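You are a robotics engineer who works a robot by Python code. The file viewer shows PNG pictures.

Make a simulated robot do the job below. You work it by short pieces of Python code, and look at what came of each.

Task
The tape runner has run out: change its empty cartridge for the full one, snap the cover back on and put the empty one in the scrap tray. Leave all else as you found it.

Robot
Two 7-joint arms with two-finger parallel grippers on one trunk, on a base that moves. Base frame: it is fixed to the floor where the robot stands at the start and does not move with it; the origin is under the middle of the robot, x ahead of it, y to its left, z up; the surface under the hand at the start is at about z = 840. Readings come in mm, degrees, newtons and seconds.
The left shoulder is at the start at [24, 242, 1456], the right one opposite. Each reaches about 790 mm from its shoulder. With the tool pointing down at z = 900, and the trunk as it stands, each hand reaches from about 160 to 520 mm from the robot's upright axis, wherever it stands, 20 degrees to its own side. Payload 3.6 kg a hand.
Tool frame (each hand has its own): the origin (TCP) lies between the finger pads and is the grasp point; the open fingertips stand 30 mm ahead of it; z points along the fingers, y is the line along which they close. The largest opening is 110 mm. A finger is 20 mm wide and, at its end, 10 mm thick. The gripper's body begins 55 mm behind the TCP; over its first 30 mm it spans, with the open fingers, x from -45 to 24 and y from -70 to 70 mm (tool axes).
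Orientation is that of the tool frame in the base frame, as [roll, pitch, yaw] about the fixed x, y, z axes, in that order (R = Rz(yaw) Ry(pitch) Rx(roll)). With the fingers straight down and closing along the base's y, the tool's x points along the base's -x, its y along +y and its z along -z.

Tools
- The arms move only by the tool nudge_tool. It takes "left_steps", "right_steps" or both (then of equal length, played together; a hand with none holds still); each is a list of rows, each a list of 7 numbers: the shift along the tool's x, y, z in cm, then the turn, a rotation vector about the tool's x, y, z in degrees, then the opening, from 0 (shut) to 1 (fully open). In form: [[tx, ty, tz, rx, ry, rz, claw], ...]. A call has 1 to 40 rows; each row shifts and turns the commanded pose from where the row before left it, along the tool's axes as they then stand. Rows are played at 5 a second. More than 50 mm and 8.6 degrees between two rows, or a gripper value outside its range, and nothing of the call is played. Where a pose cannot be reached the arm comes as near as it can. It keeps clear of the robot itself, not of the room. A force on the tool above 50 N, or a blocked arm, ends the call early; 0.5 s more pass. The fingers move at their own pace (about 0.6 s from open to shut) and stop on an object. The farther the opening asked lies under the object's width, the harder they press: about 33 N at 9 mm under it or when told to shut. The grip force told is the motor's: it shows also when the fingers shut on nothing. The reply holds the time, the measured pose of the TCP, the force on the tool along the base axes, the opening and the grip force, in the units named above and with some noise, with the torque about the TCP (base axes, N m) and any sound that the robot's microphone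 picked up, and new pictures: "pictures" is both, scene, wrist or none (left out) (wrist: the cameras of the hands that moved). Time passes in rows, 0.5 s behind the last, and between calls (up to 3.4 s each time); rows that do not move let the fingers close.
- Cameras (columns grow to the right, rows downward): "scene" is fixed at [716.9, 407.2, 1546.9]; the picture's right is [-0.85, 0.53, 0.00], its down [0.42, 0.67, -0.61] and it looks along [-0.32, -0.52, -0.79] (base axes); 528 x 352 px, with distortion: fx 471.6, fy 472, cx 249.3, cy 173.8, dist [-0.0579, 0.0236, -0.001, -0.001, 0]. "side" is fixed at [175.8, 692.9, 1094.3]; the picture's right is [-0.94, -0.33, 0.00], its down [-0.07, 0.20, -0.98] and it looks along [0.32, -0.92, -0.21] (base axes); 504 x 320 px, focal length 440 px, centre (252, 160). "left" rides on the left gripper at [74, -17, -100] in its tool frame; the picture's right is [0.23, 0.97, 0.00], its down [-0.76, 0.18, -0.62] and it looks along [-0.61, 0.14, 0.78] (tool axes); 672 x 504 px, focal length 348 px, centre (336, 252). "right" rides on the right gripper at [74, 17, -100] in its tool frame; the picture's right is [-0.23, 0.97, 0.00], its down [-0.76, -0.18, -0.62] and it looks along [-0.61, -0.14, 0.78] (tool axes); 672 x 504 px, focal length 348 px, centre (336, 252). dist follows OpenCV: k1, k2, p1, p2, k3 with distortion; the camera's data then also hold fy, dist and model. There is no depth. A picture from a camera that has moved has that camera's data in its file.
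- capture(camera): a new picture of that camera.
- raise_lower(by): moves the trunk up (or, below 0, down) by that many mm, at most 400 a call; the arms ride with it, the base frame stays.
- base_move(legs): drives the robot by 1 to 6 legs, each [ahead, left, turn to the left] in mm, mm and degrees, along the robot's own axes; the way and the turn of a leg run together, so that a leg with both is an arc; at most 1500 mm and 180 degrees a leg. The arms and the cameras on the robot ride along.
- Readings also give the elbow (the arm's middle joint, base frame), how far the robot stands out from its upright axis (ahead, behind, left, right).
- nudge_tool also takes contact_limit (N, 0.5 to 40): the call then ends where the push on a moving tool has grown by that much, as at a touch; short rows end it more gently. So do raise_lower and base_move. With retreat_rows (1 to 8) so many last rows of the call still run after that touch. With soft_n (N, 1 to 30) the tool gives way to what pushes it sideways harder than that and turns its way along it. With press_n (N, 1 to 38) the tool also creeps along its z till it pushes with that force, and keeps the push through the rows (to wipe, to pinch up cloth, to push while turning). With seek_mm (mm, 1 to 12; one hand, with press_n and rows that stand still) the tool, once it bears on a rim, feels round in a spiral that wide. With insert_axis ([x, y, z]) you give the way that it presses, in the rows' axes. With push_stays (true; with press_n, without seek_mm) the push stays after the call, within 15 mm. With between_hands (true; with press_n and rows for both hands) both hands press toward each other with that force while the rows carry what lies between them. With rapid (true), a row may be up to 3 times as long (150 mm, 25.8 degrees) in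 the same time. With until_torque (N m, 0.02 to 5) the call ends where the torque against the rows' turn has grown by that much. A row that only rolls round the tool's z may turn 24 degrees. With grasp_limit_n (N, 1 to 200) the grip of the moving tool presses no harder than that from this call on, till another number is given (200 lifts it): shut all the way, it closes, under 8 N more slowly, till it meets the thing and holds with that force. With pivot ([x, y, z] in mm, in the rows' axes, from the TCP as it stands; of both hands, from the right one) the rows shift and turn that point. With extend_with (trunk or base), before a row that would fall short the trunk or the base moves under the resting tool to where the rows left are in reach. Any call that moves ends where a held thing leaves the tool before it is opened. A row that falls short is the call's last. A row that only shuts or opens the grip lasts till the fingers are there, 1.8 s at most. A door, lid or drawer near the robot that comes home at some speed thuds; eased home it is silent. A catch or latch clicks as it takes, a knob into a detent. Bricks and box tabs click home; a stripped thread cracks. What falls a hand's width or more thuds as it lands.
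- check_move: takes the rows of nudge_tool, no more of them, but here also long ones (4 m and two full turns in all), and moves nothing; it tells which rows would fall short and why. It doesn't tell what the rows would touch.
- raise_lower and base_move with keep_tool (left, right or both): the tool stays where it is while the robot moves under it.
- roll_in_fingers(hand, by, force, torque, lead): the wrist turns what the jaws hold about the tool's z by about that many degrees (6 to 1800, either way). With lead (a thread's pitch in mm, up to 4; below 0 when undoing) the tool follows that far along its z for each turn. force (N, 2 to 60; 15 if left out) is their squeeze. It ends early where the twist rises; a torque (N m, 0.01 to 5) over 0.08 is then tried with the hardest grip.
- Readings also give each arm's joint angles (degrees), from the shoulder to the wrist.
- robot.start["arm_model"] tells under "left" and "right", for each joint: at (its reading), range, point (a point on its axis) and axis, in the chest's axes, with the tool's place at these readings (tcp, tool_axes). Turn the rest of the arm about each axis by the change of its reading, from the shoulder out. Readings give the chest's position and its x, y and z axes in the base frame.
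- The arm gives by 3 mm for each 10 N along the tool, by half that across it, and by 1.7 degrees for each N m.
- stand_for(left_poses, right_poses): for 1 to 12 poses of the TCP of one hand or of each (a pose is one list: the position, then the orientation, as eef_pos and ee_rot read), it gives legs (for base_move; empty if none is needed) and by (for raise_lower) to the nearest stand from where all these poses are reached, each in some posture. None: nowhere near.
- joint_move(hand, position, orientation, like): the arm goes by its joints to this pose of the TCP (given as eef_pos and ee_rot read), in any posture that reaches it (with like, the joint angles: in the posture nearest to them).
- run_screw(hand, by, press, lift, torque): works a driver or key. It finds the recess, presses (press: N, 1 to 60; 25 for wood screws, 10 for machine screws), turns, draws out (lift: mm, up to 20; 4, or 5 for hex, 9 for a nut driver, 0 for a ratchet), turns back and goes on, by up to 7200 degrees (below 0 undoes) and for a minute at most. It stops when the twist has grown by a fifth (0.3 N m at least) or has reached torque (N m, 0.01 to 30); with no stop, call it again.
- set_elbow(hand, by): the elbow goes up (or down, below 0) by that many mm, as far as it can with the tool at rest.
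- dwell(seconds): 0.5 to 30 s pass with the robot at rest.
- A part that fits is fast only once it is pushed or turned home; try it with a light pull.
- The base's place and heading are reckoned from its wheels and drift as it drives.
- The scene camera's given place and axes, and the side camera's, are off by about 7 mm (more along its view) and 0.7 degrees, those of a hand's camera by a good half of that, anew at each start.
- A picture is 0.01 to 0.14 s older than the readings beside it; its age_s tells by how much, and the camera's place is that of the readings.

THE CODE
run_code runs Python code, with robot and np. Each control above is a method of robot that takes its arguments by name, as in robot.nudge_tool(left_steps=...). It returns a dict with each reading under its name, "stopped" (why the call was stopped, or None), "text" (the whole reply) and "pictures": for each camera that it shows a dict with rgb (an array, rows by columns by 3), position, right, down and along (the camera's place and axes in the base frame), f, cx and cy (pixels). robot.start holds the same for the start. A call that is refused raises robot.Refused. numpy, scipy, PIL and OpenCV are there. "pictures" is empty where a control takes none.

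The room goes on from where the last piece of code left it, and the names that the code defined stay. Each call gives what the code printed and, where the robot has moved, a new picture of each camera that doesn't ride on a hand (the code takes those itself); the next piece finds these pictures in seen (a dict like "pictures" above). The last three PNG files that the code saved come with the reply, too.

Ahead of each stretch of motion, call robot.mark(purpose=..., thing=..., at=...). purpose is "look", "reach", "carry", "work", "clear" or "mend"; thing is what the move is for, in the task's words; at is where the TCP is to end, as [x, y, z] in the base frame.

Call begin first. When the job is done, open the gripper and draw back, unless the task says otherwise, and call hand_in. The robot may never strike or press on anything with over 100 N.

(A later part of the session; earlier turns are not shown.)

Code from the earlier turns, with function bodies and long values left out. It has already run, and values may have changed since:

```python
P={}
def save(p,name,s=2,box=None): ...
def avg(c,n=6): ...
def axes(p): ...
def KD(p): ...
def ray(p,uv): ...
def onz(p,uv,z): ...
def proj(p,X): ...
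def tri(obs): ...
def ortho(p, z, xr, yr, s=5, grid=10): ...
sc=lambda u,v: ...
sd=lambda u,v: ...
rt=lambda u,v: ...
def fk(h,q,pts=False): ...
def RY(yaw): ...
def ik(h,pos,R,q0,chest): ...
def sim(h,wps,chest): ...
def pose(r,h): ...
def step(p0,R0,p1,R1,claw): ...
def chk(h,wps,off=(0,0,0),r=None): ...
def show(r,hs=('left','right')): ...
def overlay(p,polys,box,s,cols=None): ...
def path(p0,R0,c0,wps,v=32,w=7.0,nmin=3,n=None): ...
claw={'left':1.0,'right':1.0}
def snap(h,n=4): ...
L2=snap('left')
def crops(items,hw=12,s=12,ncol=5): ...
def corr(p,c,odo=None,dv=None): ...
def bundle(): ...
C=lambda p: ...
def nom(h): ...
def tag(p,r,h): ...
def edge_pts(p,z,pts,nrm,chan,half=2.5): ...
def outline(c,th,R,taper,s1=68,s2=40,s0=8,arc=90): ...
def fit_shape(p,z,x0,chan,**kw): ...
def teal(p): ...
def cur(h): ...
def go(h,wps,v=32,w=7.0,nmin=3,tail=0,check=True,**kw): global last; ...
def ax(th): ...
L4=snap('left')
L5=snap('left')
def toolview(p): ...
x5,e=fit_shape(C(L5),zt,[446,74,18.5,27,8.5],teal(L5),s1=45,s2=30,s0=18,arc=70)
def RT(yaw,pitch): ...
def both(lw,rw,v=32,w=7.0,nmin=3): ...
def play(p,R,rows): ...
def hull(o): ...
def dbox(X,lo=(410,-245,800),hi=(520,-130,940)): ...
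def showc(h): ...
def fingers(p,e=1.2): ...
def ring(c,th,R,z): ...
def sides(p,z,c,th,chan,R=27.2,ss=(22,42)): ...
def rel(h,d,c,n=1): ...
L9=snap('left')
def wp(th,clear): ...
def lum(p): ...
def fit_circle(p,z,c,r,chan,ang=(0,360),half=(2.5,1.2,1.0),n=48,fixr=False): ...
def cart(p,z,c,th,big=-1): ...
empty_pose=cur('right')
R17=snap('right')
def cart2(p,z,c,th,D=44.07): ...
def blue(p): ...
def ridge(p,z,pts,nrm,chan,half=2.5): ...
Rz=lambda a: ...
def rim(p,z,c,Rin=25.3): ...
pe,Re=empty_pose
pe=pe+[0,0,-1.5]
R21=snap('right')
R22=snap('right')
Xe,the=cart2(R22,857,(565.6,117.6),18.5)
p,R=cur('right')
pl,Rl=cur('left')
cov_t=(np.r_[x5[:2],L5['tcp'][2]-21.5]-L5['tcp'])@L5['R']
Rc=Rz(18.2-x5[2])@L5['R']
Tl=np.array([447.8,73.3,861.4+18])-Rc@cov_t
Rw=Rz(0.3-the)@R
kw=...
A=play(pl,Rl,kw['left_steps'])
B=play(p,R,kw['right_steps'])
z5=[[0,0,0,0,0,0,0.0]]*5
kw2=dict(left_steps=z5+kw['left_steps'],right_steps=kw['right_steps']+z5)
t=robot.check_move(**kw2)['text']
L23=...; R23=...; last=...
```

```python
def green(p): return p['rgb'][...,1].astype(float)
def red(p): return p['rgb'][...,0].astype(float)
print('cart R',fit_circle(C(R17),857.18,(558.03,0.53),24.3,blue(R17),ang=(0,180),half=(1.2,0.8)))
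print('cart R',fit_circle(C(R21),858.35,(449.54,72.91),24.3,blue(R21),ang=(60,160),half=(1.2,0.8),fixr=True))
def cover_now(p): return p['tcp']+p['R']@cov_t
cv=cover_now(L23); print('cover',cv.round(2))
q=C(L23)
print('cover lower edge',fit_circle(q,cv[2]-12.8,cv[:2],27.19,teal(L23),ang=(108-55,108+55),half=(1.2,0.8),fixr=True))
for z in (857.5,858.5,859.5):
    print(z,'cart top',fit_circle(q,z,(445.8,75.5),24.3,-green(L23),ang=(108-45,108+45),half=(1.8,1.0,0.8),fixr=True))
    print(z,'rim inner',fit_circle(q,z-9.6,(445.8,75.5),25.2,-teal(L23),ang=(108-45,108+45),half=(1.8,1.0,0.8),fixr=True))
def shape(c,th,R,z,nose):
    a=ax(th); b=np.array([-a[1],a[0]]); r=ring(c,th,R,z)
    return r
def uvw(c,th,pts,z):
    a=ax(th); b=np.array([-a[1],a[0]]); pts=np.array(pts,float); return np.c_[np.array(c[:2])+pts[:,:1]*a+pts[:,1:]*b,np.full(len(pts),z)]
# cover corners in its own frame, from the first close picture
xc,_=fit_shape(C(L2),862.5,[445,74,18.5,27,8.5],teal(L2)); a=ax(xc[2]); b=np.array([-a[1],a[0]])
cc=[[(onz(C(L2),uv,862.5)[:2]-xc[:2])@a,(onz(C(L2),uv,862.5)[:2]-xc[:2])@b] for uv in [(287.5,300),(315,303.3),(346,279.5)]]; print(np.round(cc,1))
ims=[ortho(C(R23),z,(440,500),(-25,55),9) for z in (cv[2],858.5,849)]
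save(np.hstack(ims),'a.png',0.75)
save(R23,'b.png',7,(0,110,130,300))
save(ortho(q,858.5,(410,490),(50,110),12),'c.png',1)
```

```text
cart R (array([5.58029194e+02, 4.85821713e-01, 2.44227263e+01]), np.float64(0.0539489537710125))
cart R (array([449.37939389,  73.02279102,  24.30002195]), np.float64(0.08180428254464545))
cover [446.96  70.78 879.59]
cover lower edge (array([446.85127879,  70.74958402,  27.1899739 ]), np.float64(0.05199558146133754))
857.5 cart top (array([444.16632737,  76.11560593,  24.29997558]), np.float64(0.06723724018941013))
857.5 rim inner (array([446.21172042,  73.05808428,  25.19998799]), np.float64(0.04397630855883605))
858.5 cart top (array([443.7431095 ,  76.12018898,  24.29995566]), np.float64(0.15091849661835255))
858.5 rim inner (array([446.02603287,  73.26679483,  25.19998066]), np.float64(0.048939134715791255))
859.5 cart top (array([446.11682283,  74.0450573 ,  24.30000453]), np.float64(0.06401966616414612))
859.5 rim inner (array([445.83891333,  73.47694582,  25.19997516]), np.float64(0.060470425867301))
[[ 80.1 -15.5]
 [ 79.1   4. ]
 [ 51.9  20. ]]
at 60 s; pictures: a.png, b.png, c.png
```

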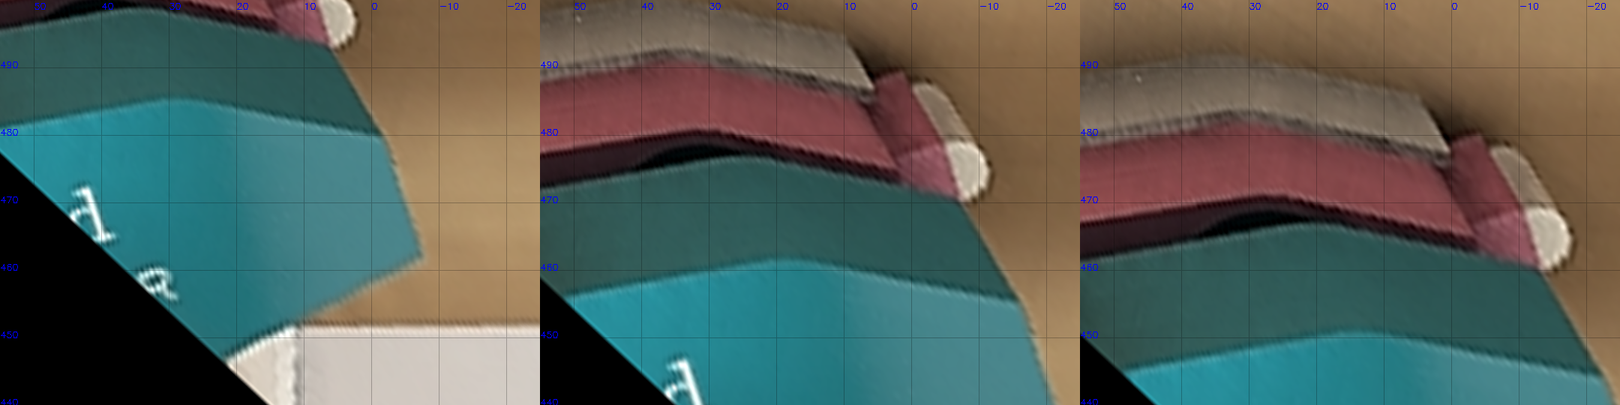

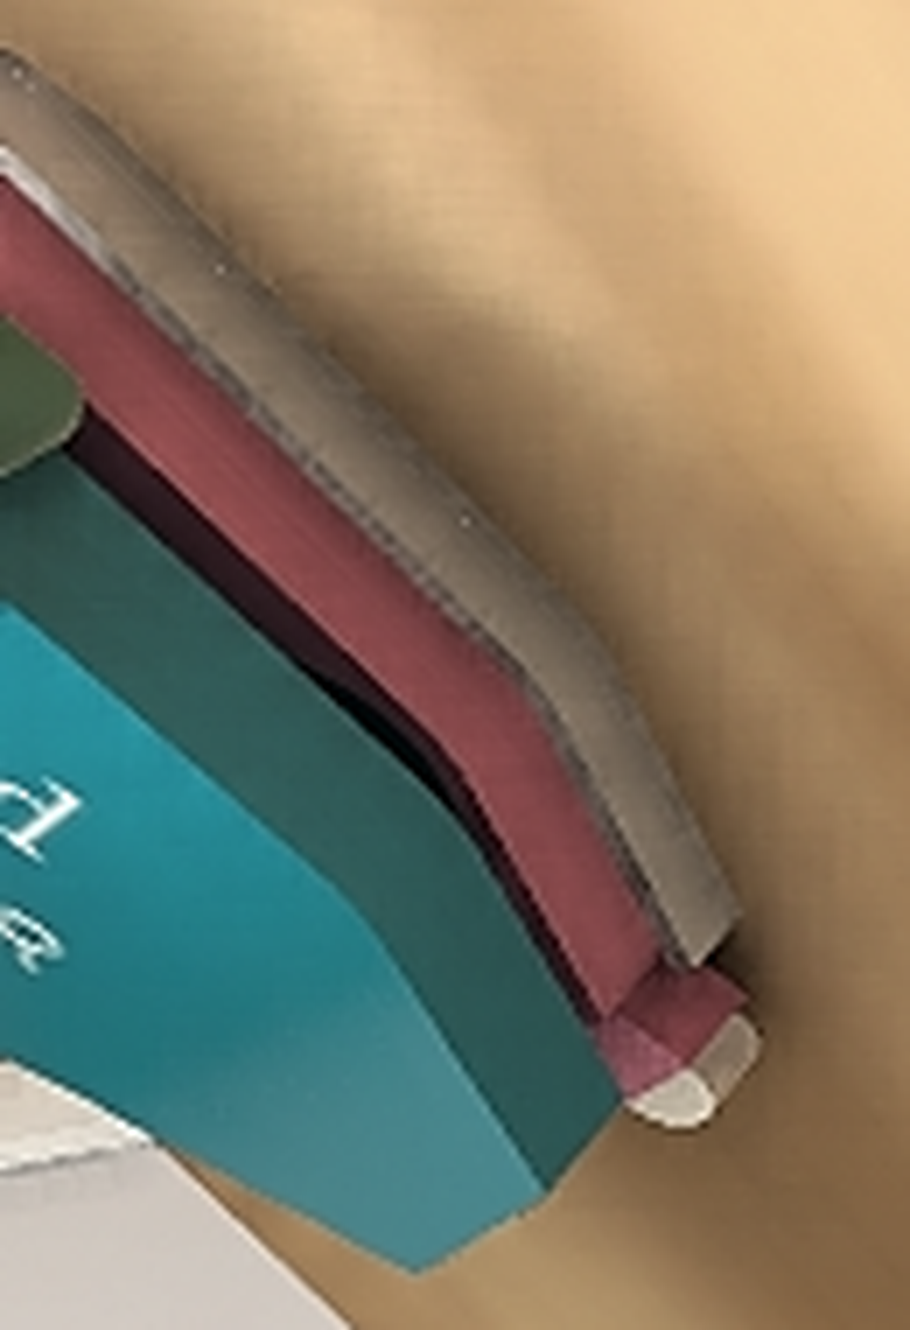

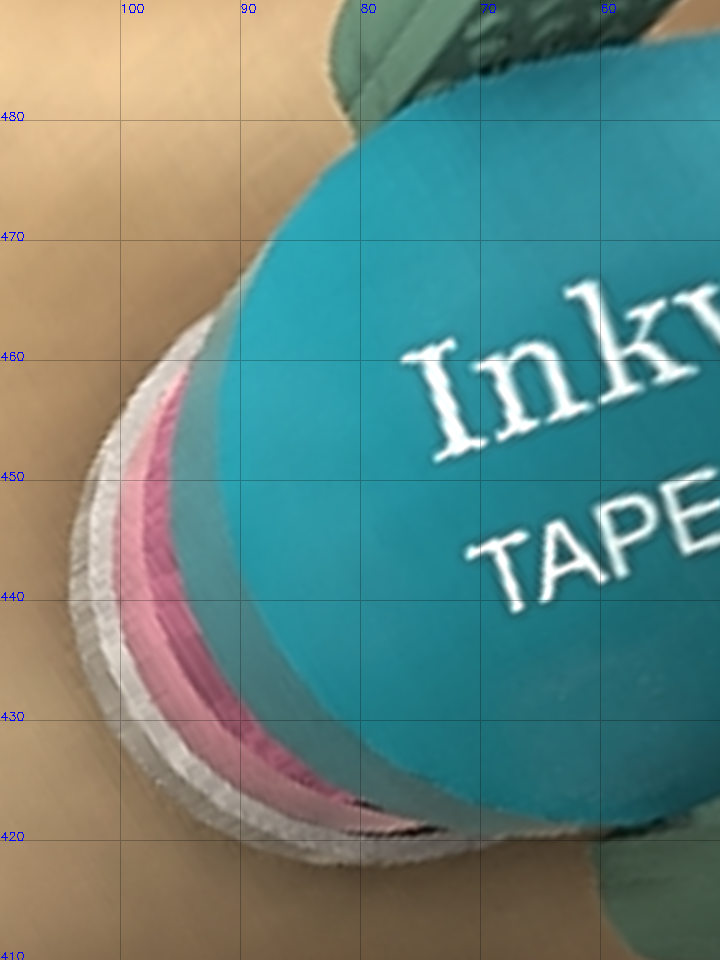

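```python
rows=rel('left',[-0.6,2.6,-5.5],0.0,2); rows=[r_[:5]+[-0.06,0.0] for r_ in rows]
last=robot.nudge_tool(left_steps=rows); show(last,('left',)); showc('left')
L24=snap('left'); q=C(L24); cv=cover_now(L24); print('cover',cv.round(2))
for z in (857.5,858.5,859.5):
    print(z,'cart top',fit_circle(q,z,cv[:2]+[0,0.3*(z-858.5)],24.3,-green(L24),ang=(108-45,108+45),half=(1.0,0.8,0.6),fixr=True))
    print(z,'rim inner',fit_circle(q,z-9.6,cv[:2],25.2,-teal(L24),ang=(108-45,108+45),half=(1.8,1.0,0.8),fixr=True))
save(L24,'a.png',8,(250,85,430,215)); S24=avg('side'); save(overlay(S24,[],(180,165,260,240),12),'c.png',1)
R24=snap('right');save(R24,'b.png',6,(0,110,130,300))
```

```text
stopped: None t 60.7
left {'eef_pos': [449.5, 69.9, 895.4], 'ee_rot': [-179.8, 0.0, 108.1], 'force': [-0.6, -0.8, -0.6], 'ft_torque': [-0.01, 0.02, 0.0], 'opening': 53.1, 'finger_force': 32.8, 'joint angles': [16.6, 3.7, -55.2, 99.0, 61.7, -130.5, 32.7], 'elbow': [287.6, 308.6, 1046.3]}
{"left joints allow a turn about the tool's z of": [220.0, -40.0], 'robot x, y, heading': [163.6, 66.9, 0.5], 'chest position': [178.5, 68.9, 1344.3]}
left tcp by camera [449.2  69.3 894.7] [-1.7976e+02  1.4000e-01  1.0820e+02]
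cover [447.85  73.38 873.2 ]
857.5 cart top (array([447.7946123 ,  73.17098955,  24.29999822]), np.float64(0.18739622369204767))
857.5 rim inner (array([447.7529741,  73.0715281,  25.2000257]), np.float64(0.056010217411838426))
858.5 cart top (array([447.51857858,  73.41202887,  24.29999589]), np.float64(0.22207540132020753))
858.5 rim inner (array([447.55659174,  73.31438594,  25.20002199]), np.float64(0.04845265293734968))
859.5 cart top (array([447.86769933,  74.09385213,  24.30001186]), np.float64(0.2103846376634415))
859.5 rim inner (array([447.33733764,  73.54279976,  25.2000149 ]), np.float64(0.03948615642864084))
at 61 s; pictures: scene, side, a.png, c.png, b.png
```

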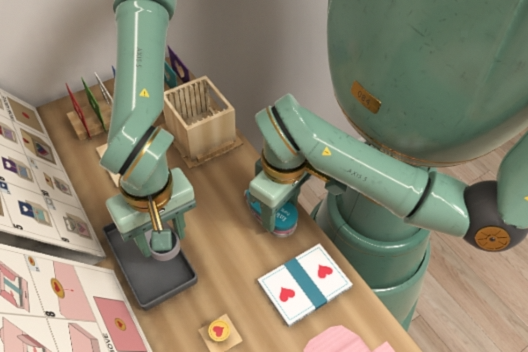

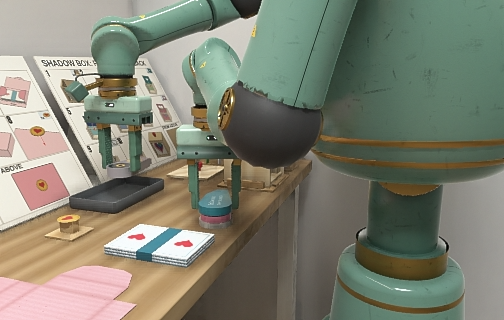

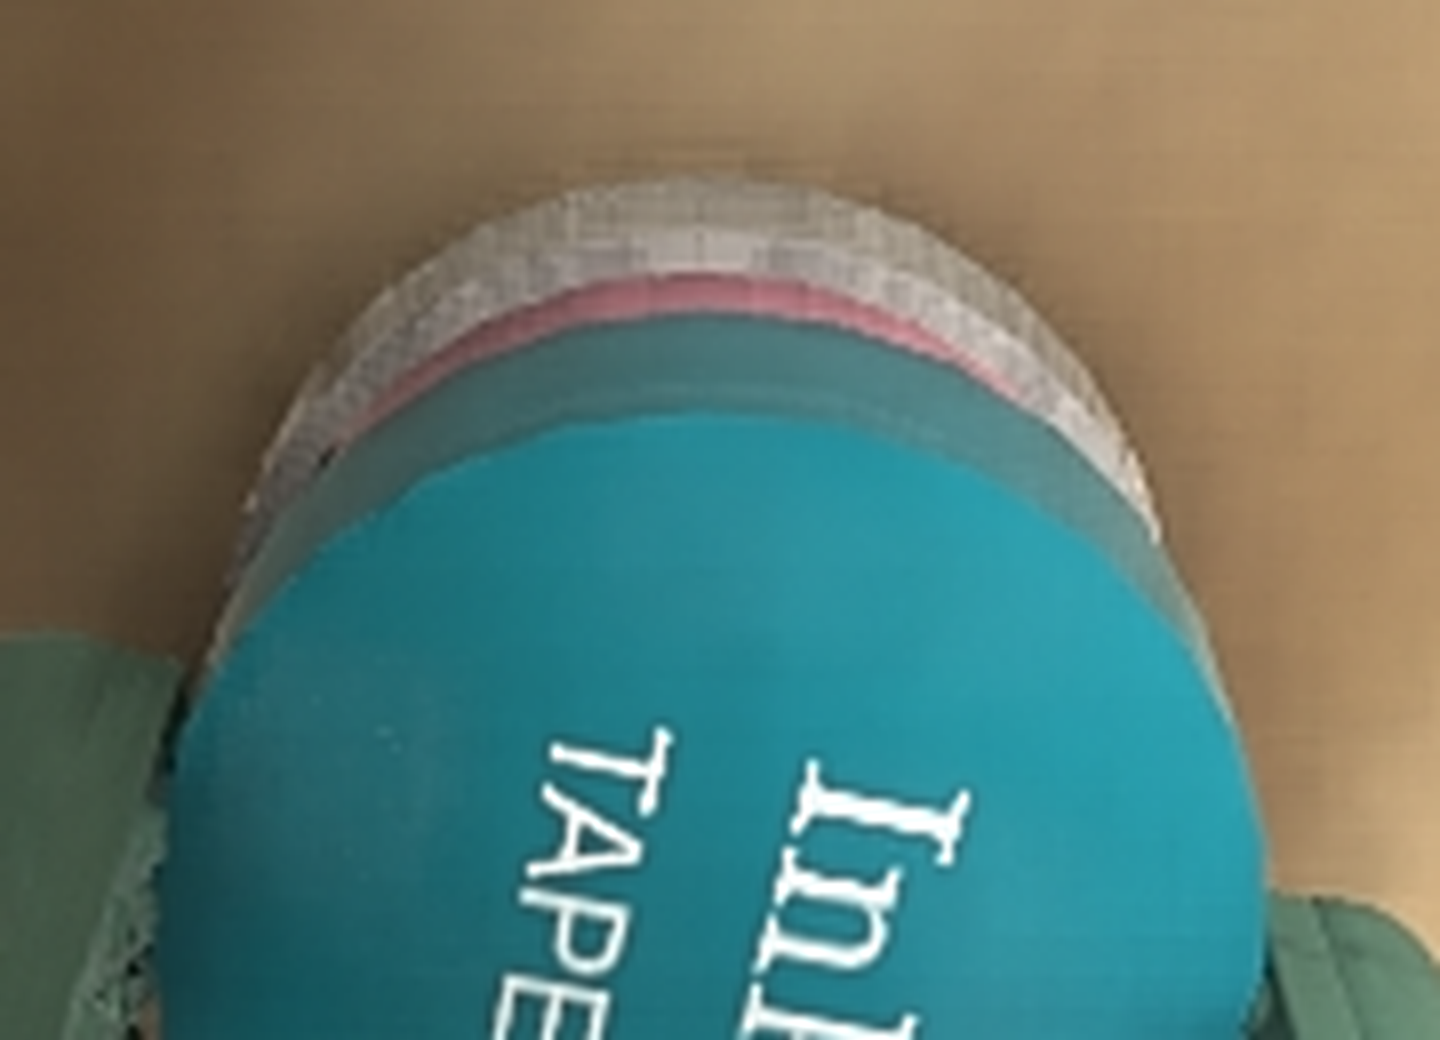

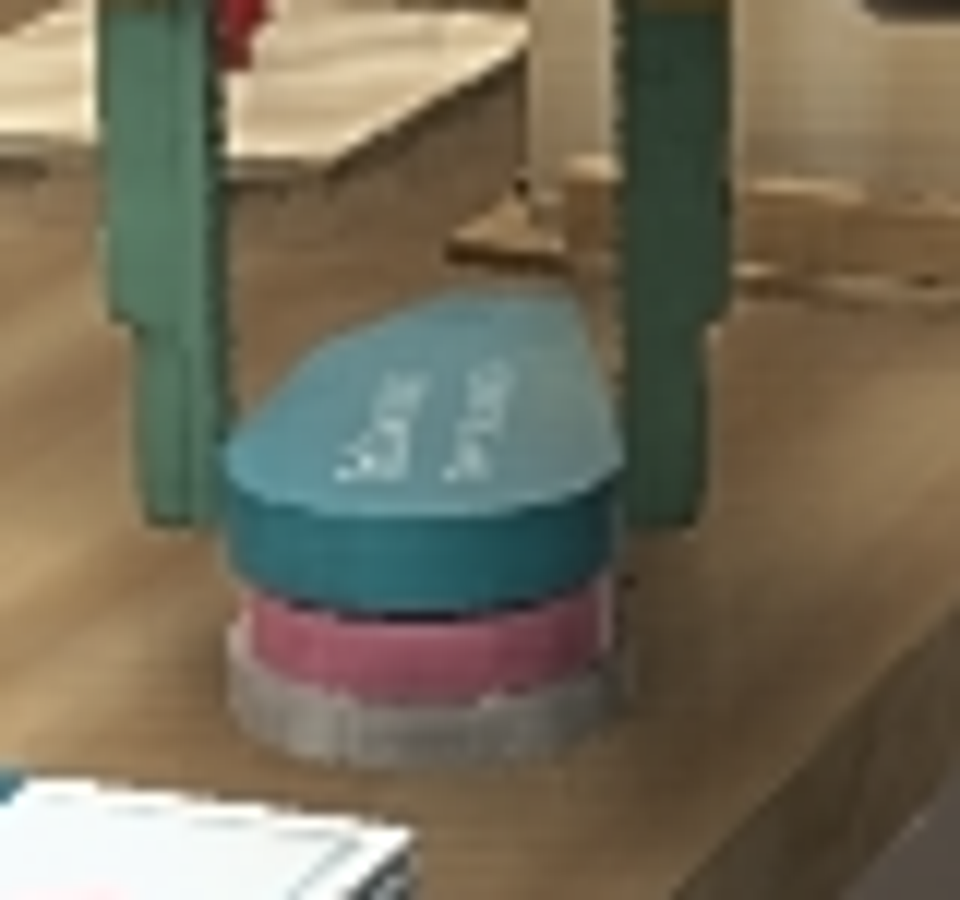

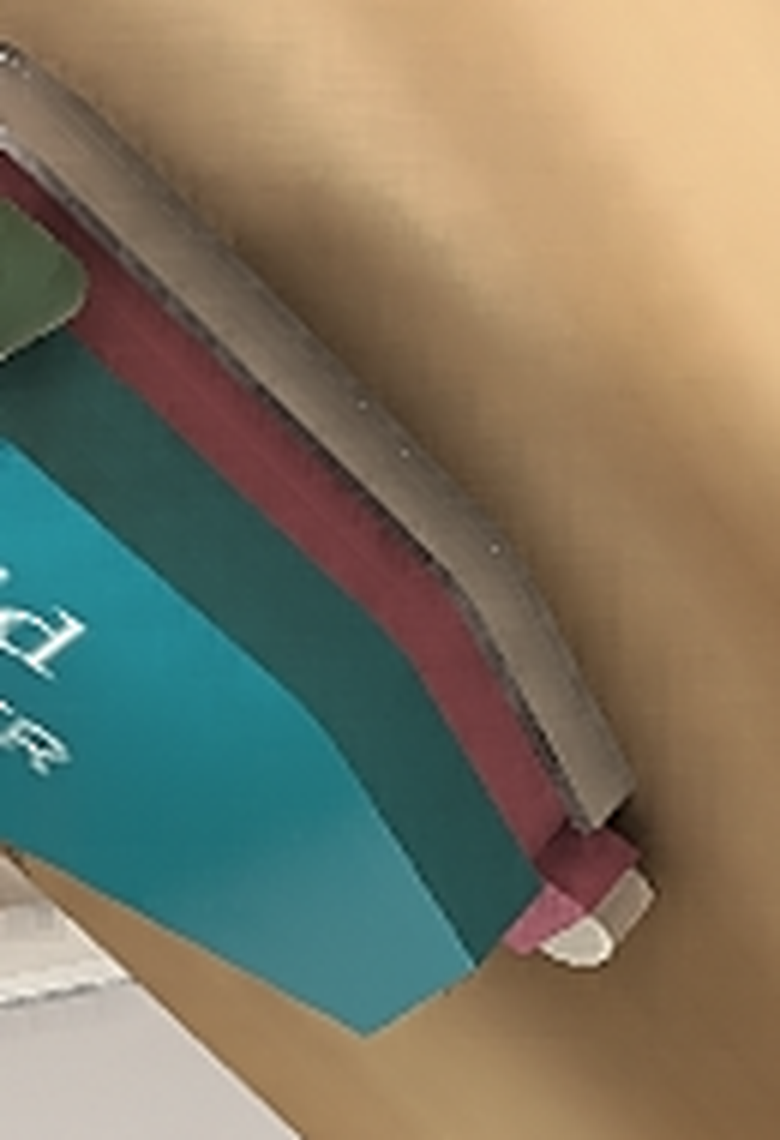

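```python
robot.mark(purpose='carry',thing='cover',at=[449,70,882])
rows=rel('left',[-0.3,0,-1.5],0.0,1)+rel('left',[0,0,-13.5],0.0,7)
last=robot.nudge_tool(left_steps=rows,contact_limit=4); show(last,('left',)); showc('left')
L25=snap('left');S25=avg('side');R25=snap('right')
save(np.hstack([L4['rgb'][90:350,180:500],L25['rgb'][90:350,180:500]]),'a.png',2.4)
save(overlay(S25,[],(180,165,260,240),12),'c.png',1);save(R25,'b.png',6,(0,110,130,300))
```

```text
stopped: stopped in row 8 (left hand): the force on the tool changed by as much as was asked; the commanded pose now lies on the row's line, as far along as the tool got t 63.1
left {'eef_pos': [449.7, 71.2, 882.2], 'ee_rot': [-179.8, -0.1, 108.1], 'force': [0.2, -0.2, 2.0], 'ft_torque': [0.01, 0.03, 0.01], 'opening': 53.1, 'finger_force': 33.1, 'joint angles': [16.9, 4.3, -56.1, 97.0, 59.6, -126.4, 30.4], 'elbow': [289.8, 312.8, 1045.5]}
{"left joints allow a turn about the tool's z of": [220.0, -50.0], 'robot x, y, heading': [163.6, 66.9, 0.5], 'chest position': [178.3, 68.8, 1344.3], 'heard': 'snap', 'stopped in row 8 (left hand)': "the force on the tool changed by as much as was asked; the commanded pose now lies on the row's line, as far along as the tool got"}
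left tcp by camera [448.6  70.7 885.4] [-1.7967e+02  1.0000e-01  1.0815e+02]
at 63 s; pictures: scene, side, a.png, c.png, b.png
```

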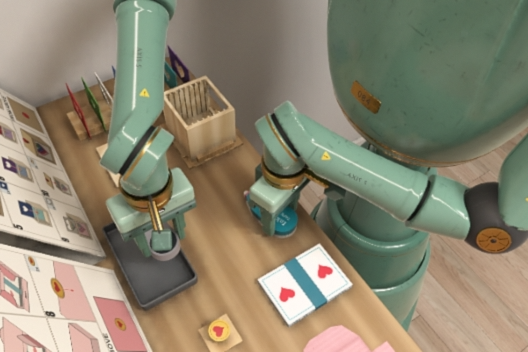

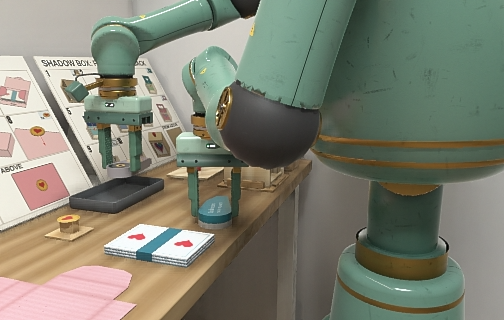

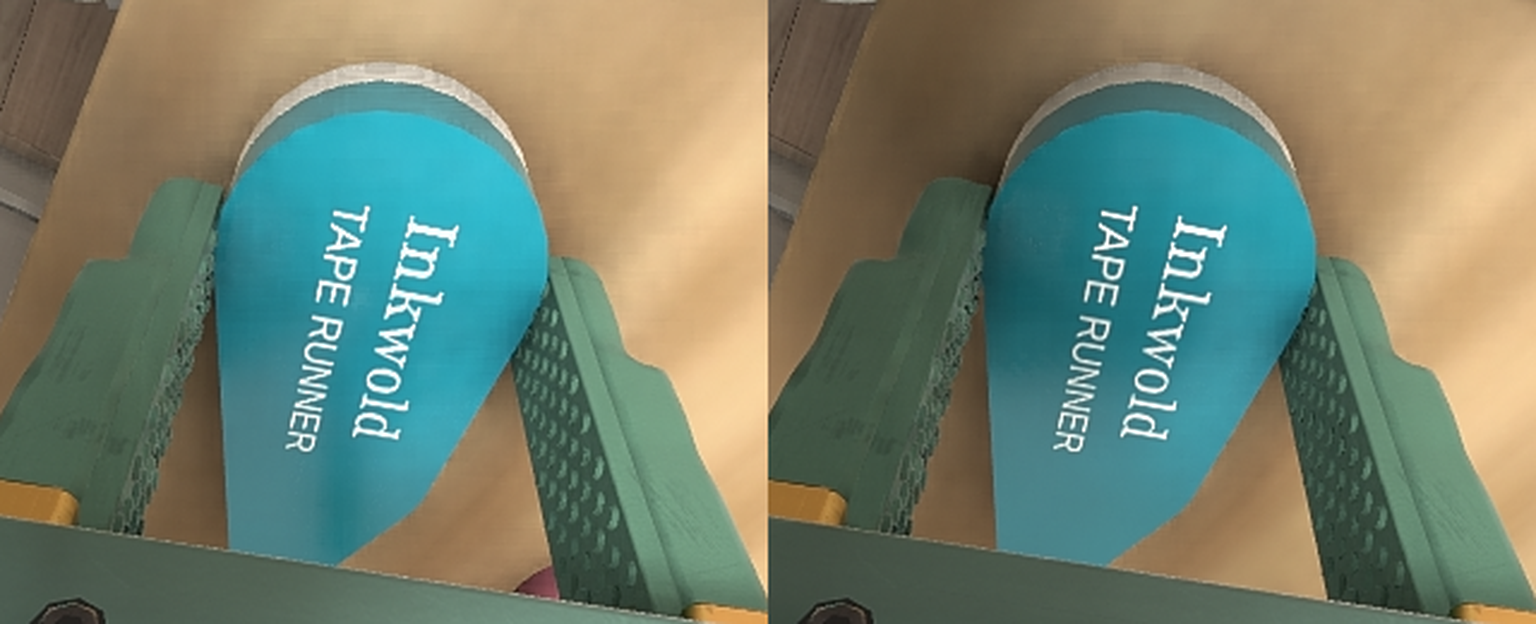

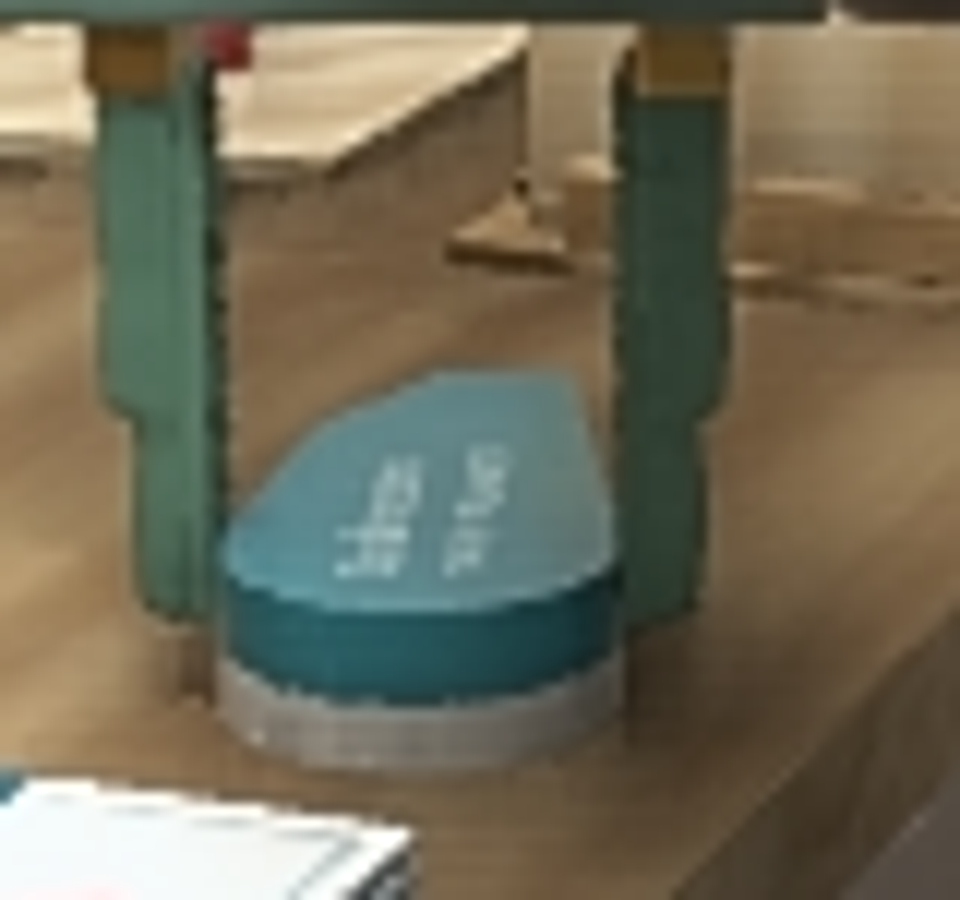

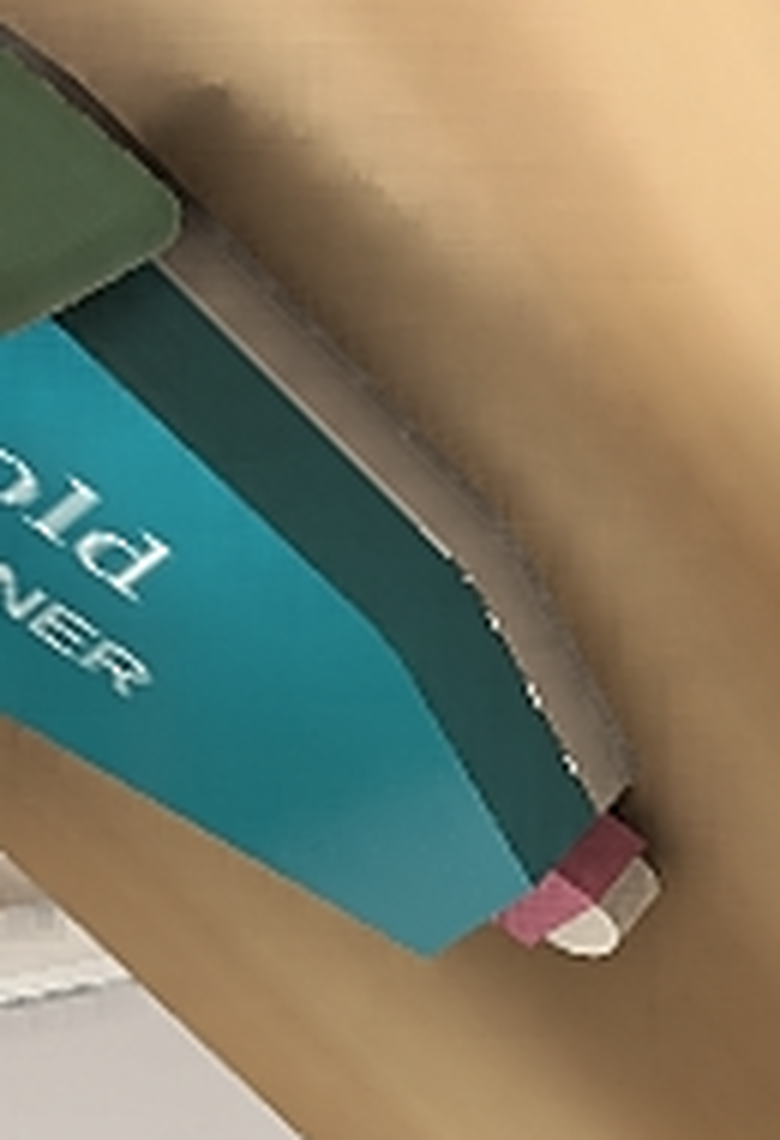

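```python
robot.mark(purpose='work',thing='cover',at=[449,71,889])
rows=rel('left',[0,0,-3.6],0.0,2)+[[0,0,0,0,0,0,0.0]]+rel('left',[0,0,11],0.0,3)
last=robot.nudge_tool(left_steps=rows); show(last,('left',)); showc('left')
L26=snap('left');S26=avg('side');R26=snap('right')
save(np.hstack([L5['rgb'][90:350,180:500],L26['rgb'][90:350,180:500]]),'a.png',2.4)
save(overlay(S26,[],(180,165,260,240),12),'c.png',1)
save(ortho(C(R26),858,(590,740),(-100,110),6),'b.png',1)
```

```text
stopped: None t 64.9
left {'eef_pos': [447.1, 70.8, 889.0], 'ee_rot': [-179.8, 0.0, 108.1], 'force': [0.4, -0.2, -0.6], 'ft_torque': [0.0, 0.0, -0.01], 'opening': 53.1, 'finger_force': 33.0, 'joint angles': [16.5, 4.1, -55.6, 98.4, 60.7, -128.8, 31.7], 'elbow': [285.6, 313.7, 1042.4]}
{"left joints allow a turn about the tool's z of": [220.0, -50.0], 'robot x, y, heading': [163.6, 66.9, 0.5], 'chest position': [178.5, 68.9, 1344.3]}
left tcp by camera [448.2  71.  891.5] [-1.7976e+02  1.5000e-01  1.0815e+02]
at 65 s; pictures: scene, side, a.png, c.png, b.png
```

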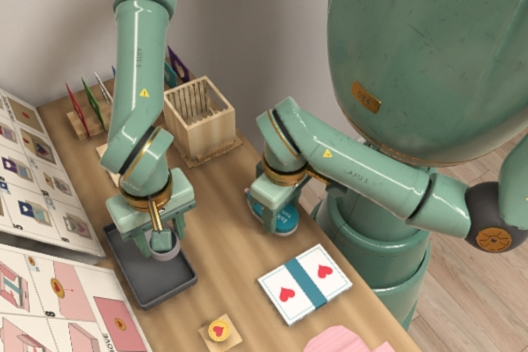

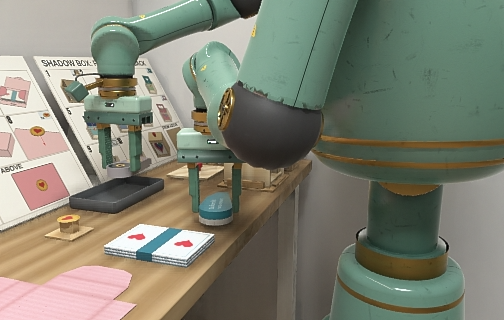

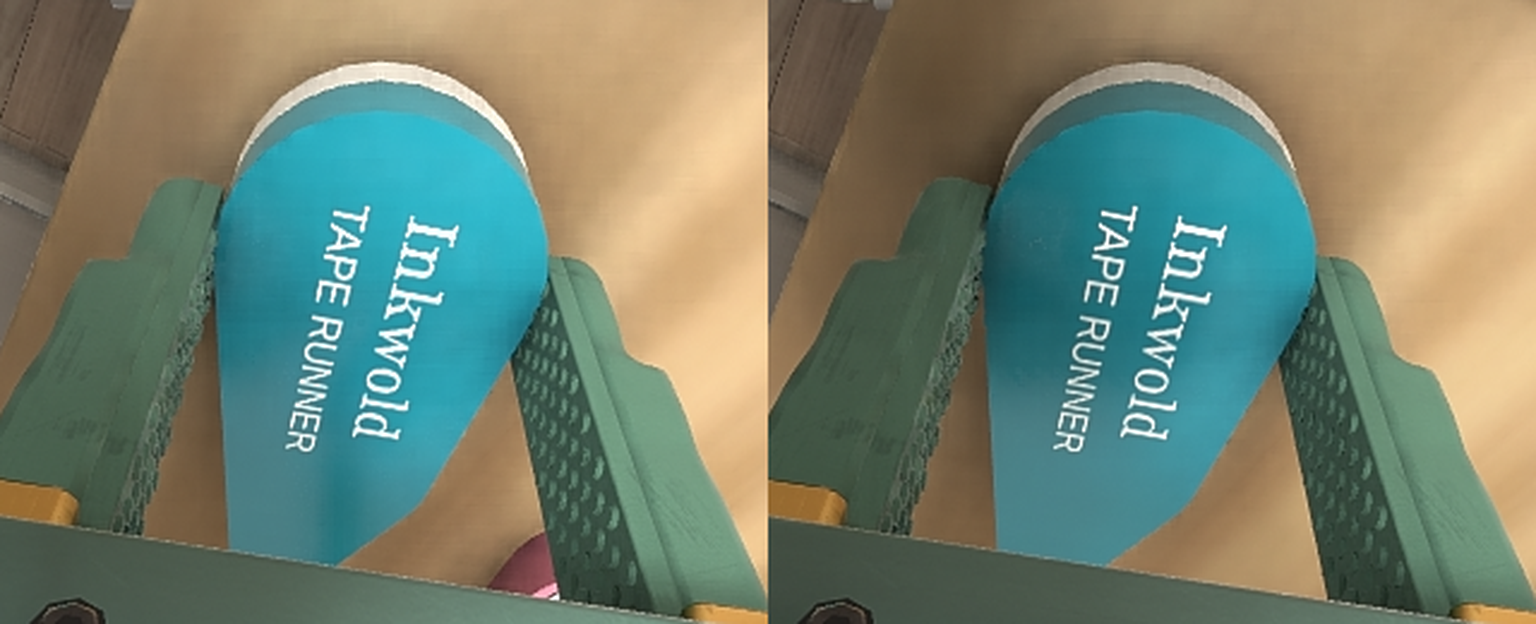

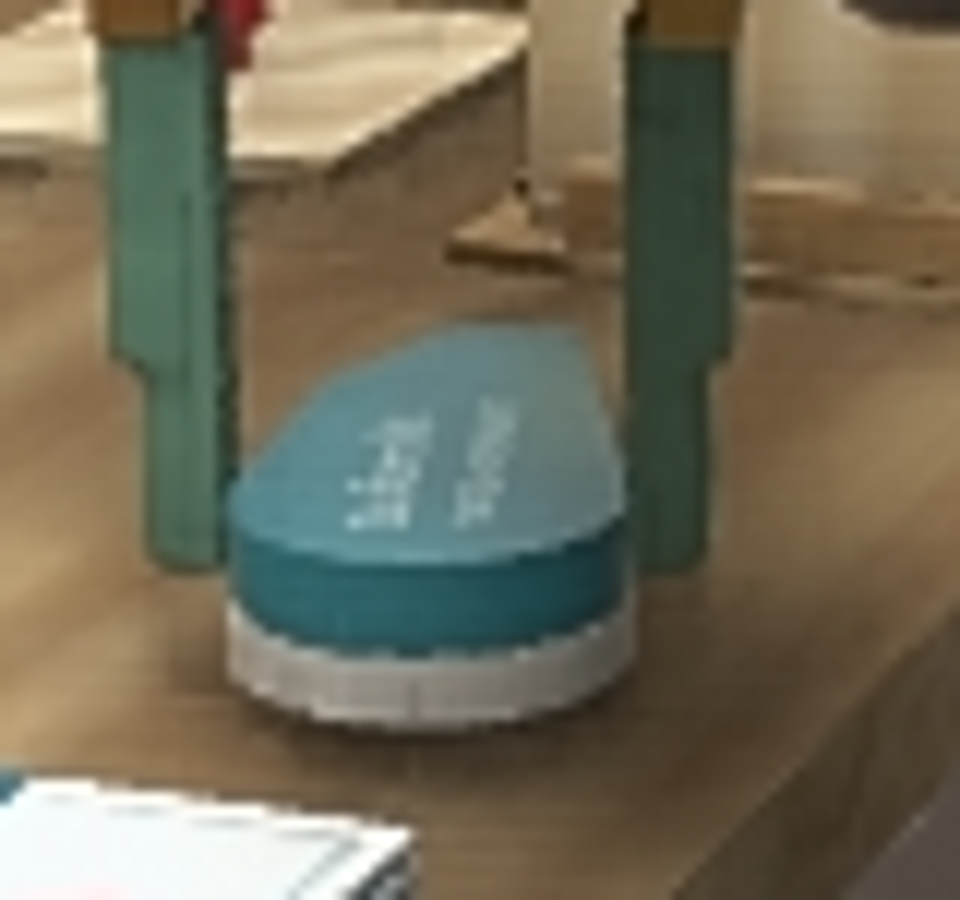

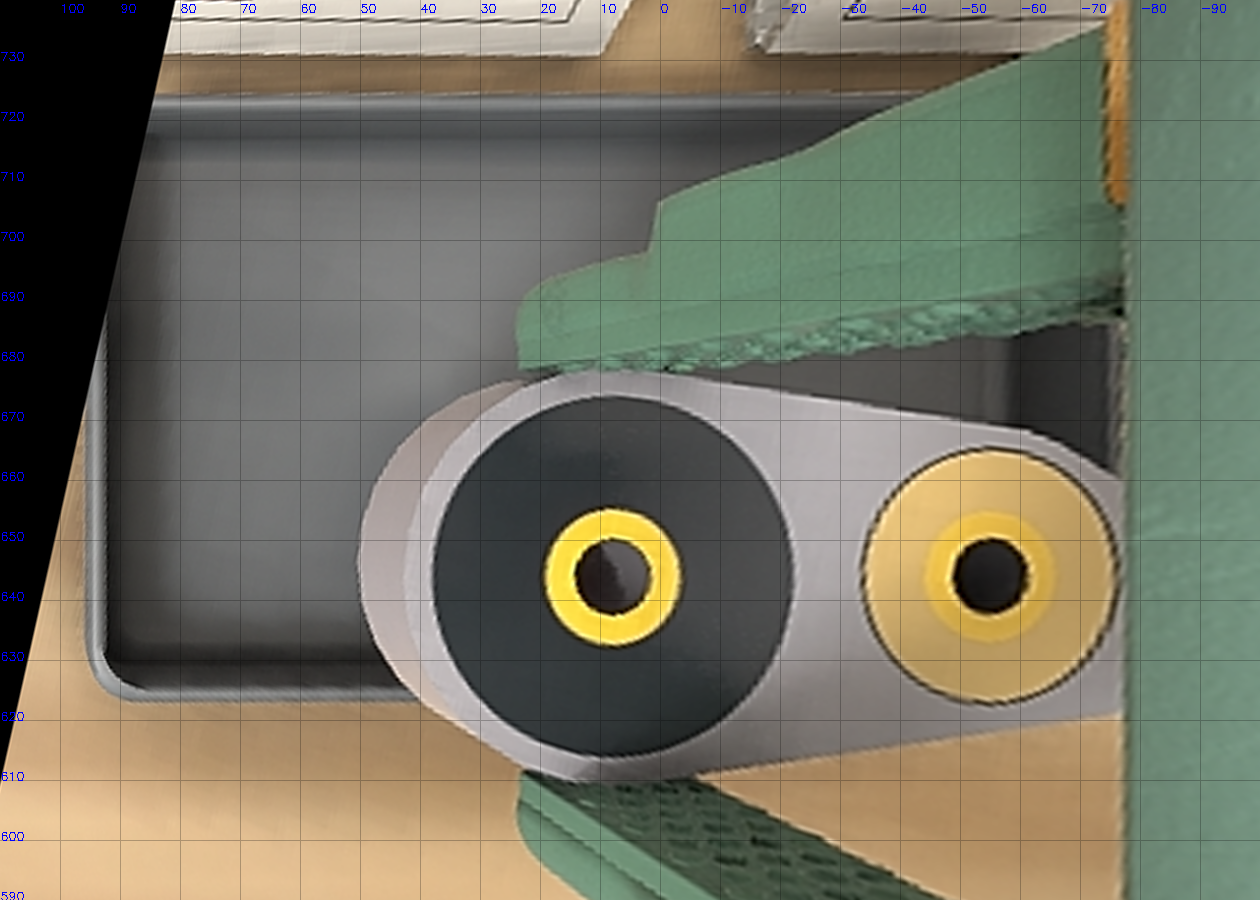

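```python
robot.mark(purpose='carry',thing='tape runner',at=[447,70,882])
last=robot.nudge_tool(left_steps=rel('left',[0,-0.5,-7.2],0.0,3),contact_limit=4); show(last,('left',))
p,R=cur('left')
rows=[[0,0,0,0,0,0,0.56],[0,0,0,0,0,0,0.66]]+path(p,R,0.66,[(p+[0,0,25],R,0.8),([440,215,965],R,1.0)],v=28)
t=robot.check_move(left_steps=rows)['text']; print(t)
if 'every row' in t:
    robot.mark(purpose='clear',thing='tape runner',at=[440,215,965])
    last=robot.nudge_tool(left_steps=rows); claw['left']=1.0; show(last,('left',))
def ony(p,uv,y):
    o,d=ray(p,uv); return (o+d*(y-o[1])/d[1]).round()
print('board',ony(P['side'],(100/3,168/3),-18),ony(P['side'],(300/3,555/3),-18))
p,R=cur('right')
for x in (673,669):
    rows=path(p,R,0,[([x,40,912],R,0),([x,40,880],R,0)],v=8); print(x,robot.check_move(right_steps=rows)['text'])
```

```text
stopped: None t 65.9
left {'eef_pos': [447.6, 70.3, 883.8], 'ee_rot': [-179.8, -0.1, 108.1], 'force': [0.0, 0.1, -1.4], 'ft_torque': [-0.03, 0.03, 0.0], 'opening': 53.1, 'finger_force': 32.8, 'joint angles': [16.7, 4.3, -56.2, 97.2, 59.5, -126.5, 30.5], 'elbow': [287.9, 307.6, 1045.5]}
{"left joints allow a turn about the tool's z of": [220.0, -50.0], 'robot x, y, heading': [163.6, 66.9, 0.5], 'chest position': [178.5, 68.8, 1344.3]}
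every row is in reach
stopped: None t 69.0
left {'eef_pos': [442.2, 212.0, 964.6], 'ee_rot': [-179.6, -0.1, 108.5], 'force': [-0.7, -0.4, 0.6], 'ft_torque': [-0.01, -0.01, 0.02], 'opening': 109.0, 'finger_force': 0.1, 'joint angles': [19.9, 30.9, -50.4, 125.8, 90.0, -140.7, 45.1], 'elbow': [293.0, 451.3, 1085.9]}
{"left joints allow a turn about the tool's z of": [210.0, -120.0], 'robot x, y, heading': [163.6, 66.9, 0.5], 'chest position': [178.3, 69.0, 1344.5]}
board [ 886.  -18. 1109.] [749. -18. 854.]
673 every row is in reach
669 every row is in reach
at 69 s; pictures: scene, side
```

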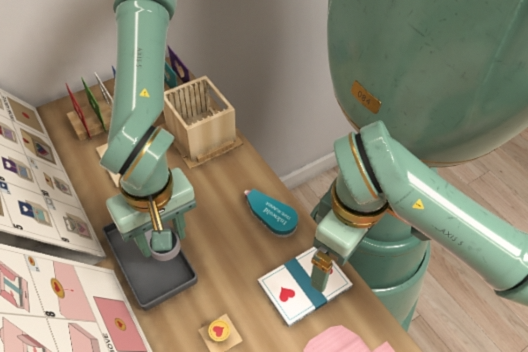

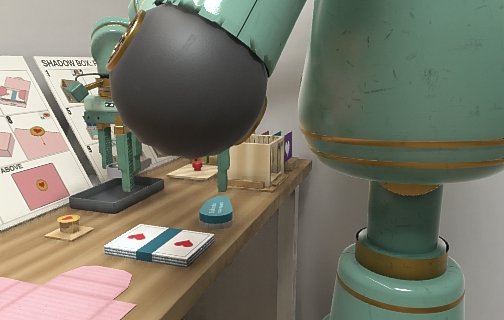

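```python
robot.mark(purpose='carry',thing='empty cartridge',at=[672,40,882])
go('right',[([672,40,910],R,0),([672,40,879.5],R,0)],v=5,contact_limit=4)
R27=snap('right'); save(R27,'a.png',2)
```

```text
stopped: stopped in row 16 (right hand): the force on the tool changed by as much as was asked; the commanded pose now lies on the row's line, as far along as the tool got t 72.7
right {'eef_pos': [670.9, 42.4, 882.5], 'ee_rot': [179.6, -0.3, 90.4], 'force': [-0.4, -0.3, 1.0], 'ft_torque': [-0.01, 0.01, 0.0], 'opening': 48.1, 'finger_force': 17.4, 'joint angles': [65.8, -2.1, -98.9, 40.3, -124.1, 76.2, -64.2], 'elbow': [474.4, -130.8, 1201.1]}
{"right joints allow a turn about the tool's z of": [250.0, -110.0], 'robot x, y, heading': [163.6, 66.9, 0.5], 'chest position': [178.1, 69.0, 1344.5], 'stopped in row 16 (right hand)': "the force on the tool changed by as much as was asked; the commanded pose now lies on the row's line, as far along as the tool got"}
tcp by camera [672.4  40.6 882.6] [179.68  -0.3   90.39]
at 73 s; pictures: scene, side, a.png
```

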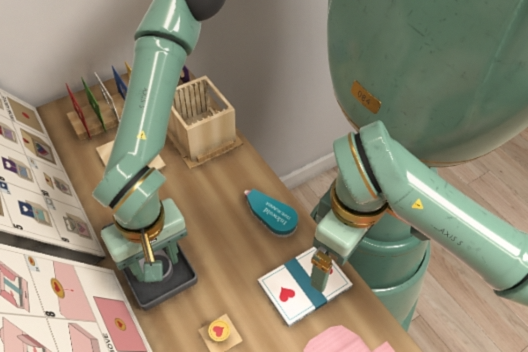

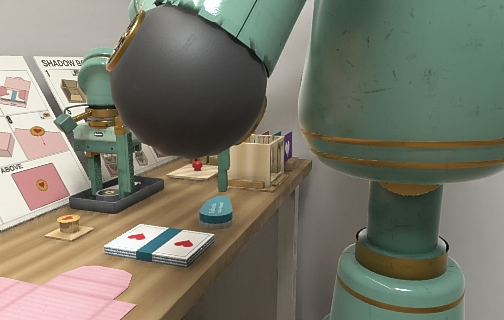

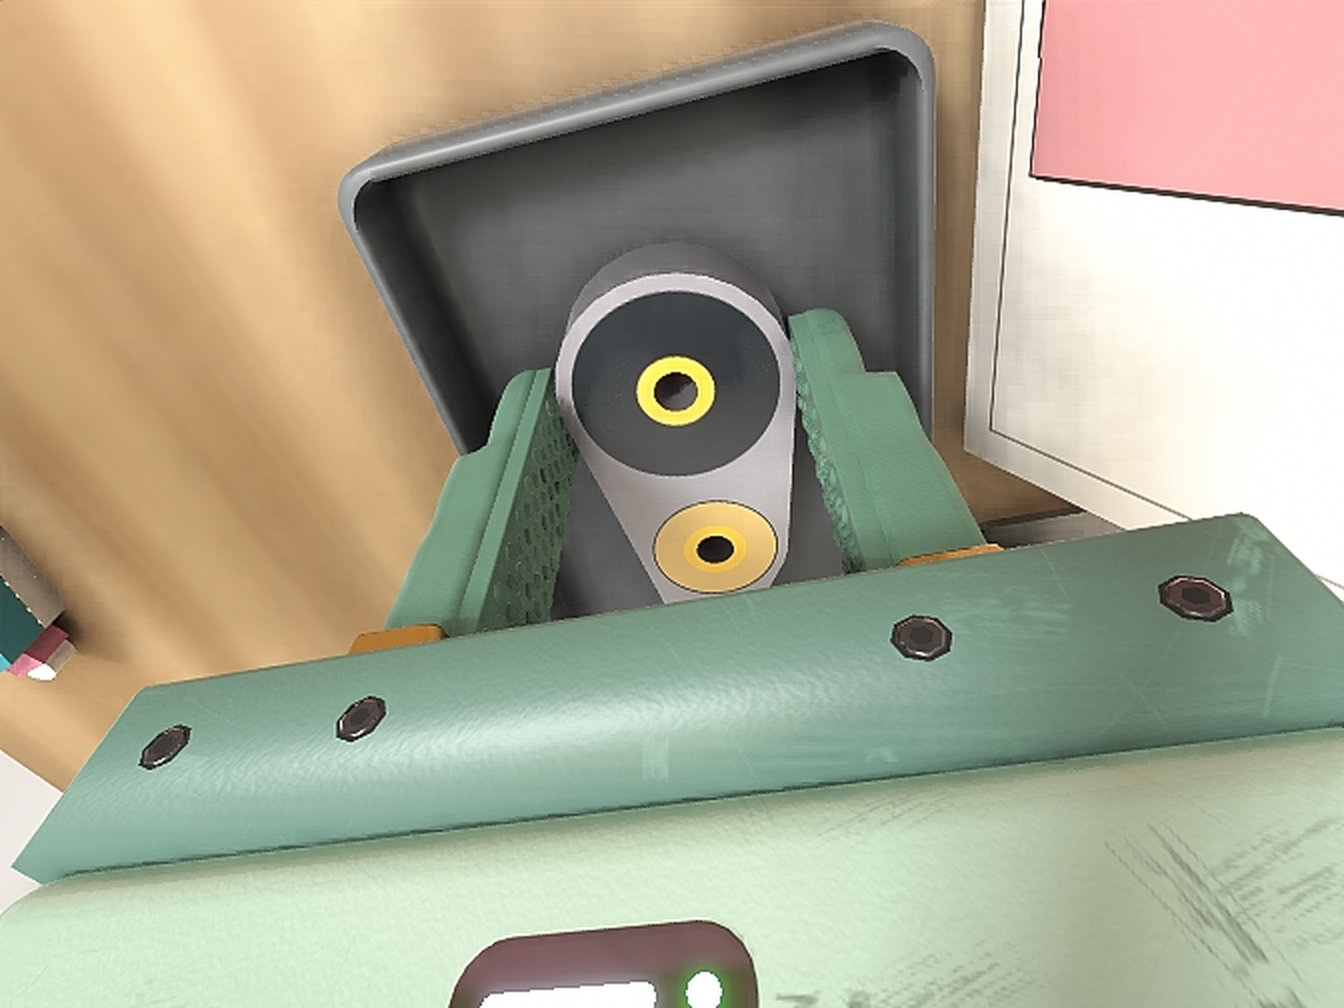

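```python
p,R=cur('right')
rows=[[0,0,0,0,0,0,0.5],[0,0,0,0,0,0,0.54]]+path(p,R,0.54,[(p+[0,0,30],R,0.55),([655,20,975],R,0.85),([570,-70,1040],100,1.0)],v=28)
t=robot.check_move(right_steps=rows)['text']; print(t)
if 'every row' in t:
    robot.mark(purpose='clear',thing='empty cartridge',at=[570,-70,1040])
    last=robot.nudge_tool(right_steps=rows); claw['right']=1.0; show(last)
F=avg('scene')
save(np.hstack([P['scene']['rgb'][30:,30:400],F['rgb'][30:,30:400]]),'a.png',2.1)
save(snap('left'),'b.png',2); save(snap('right'),'c.png',1.5)
```

```text
every row is in reach
stopped: None t 76.2
left {'eef_pos': [440.2, 212.2, 964.0], 'ee_rot': [-179.5, -0.2, 108.5], 'force': [-1.0, -0.1, -0.6], 'ft_torque': [0.01, 0.0, 0.02], 'opening': 109.0, 'finger_force': 0.0, 'joint angles': [20.0, 30.9, -50.5, 125.7, 90.1, -140.8, 45.2], 'elbow': [293.0, 451.3, 1085.9]}
right {'eef_pos': [567.5, -71.8, 1042.6], 'ee_rot': [179.9, -0.4, 99.9], 'force': [0.5, -0.4, -0.4], 'ft_torque': [-0.01, -0.02, 0.0], 'opening': 110.2, 'finger_force': 0.1, 'joint angles': [86.3, 36.4, -103.0, 108.8, -127.0, 90.0, -51.8], 'elbow': [466.5, -333.6, 1307.7]}
{"right joints allow a turn about the tool's z of": [250.0, -130.0], 'robot x, y, heading': [163.6, 66.9, 0.5], 'chest position': [178.2, 68.5, 1344.5]}
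at 76 s; pictures: scene, side, a.png, b.png, c.png
```

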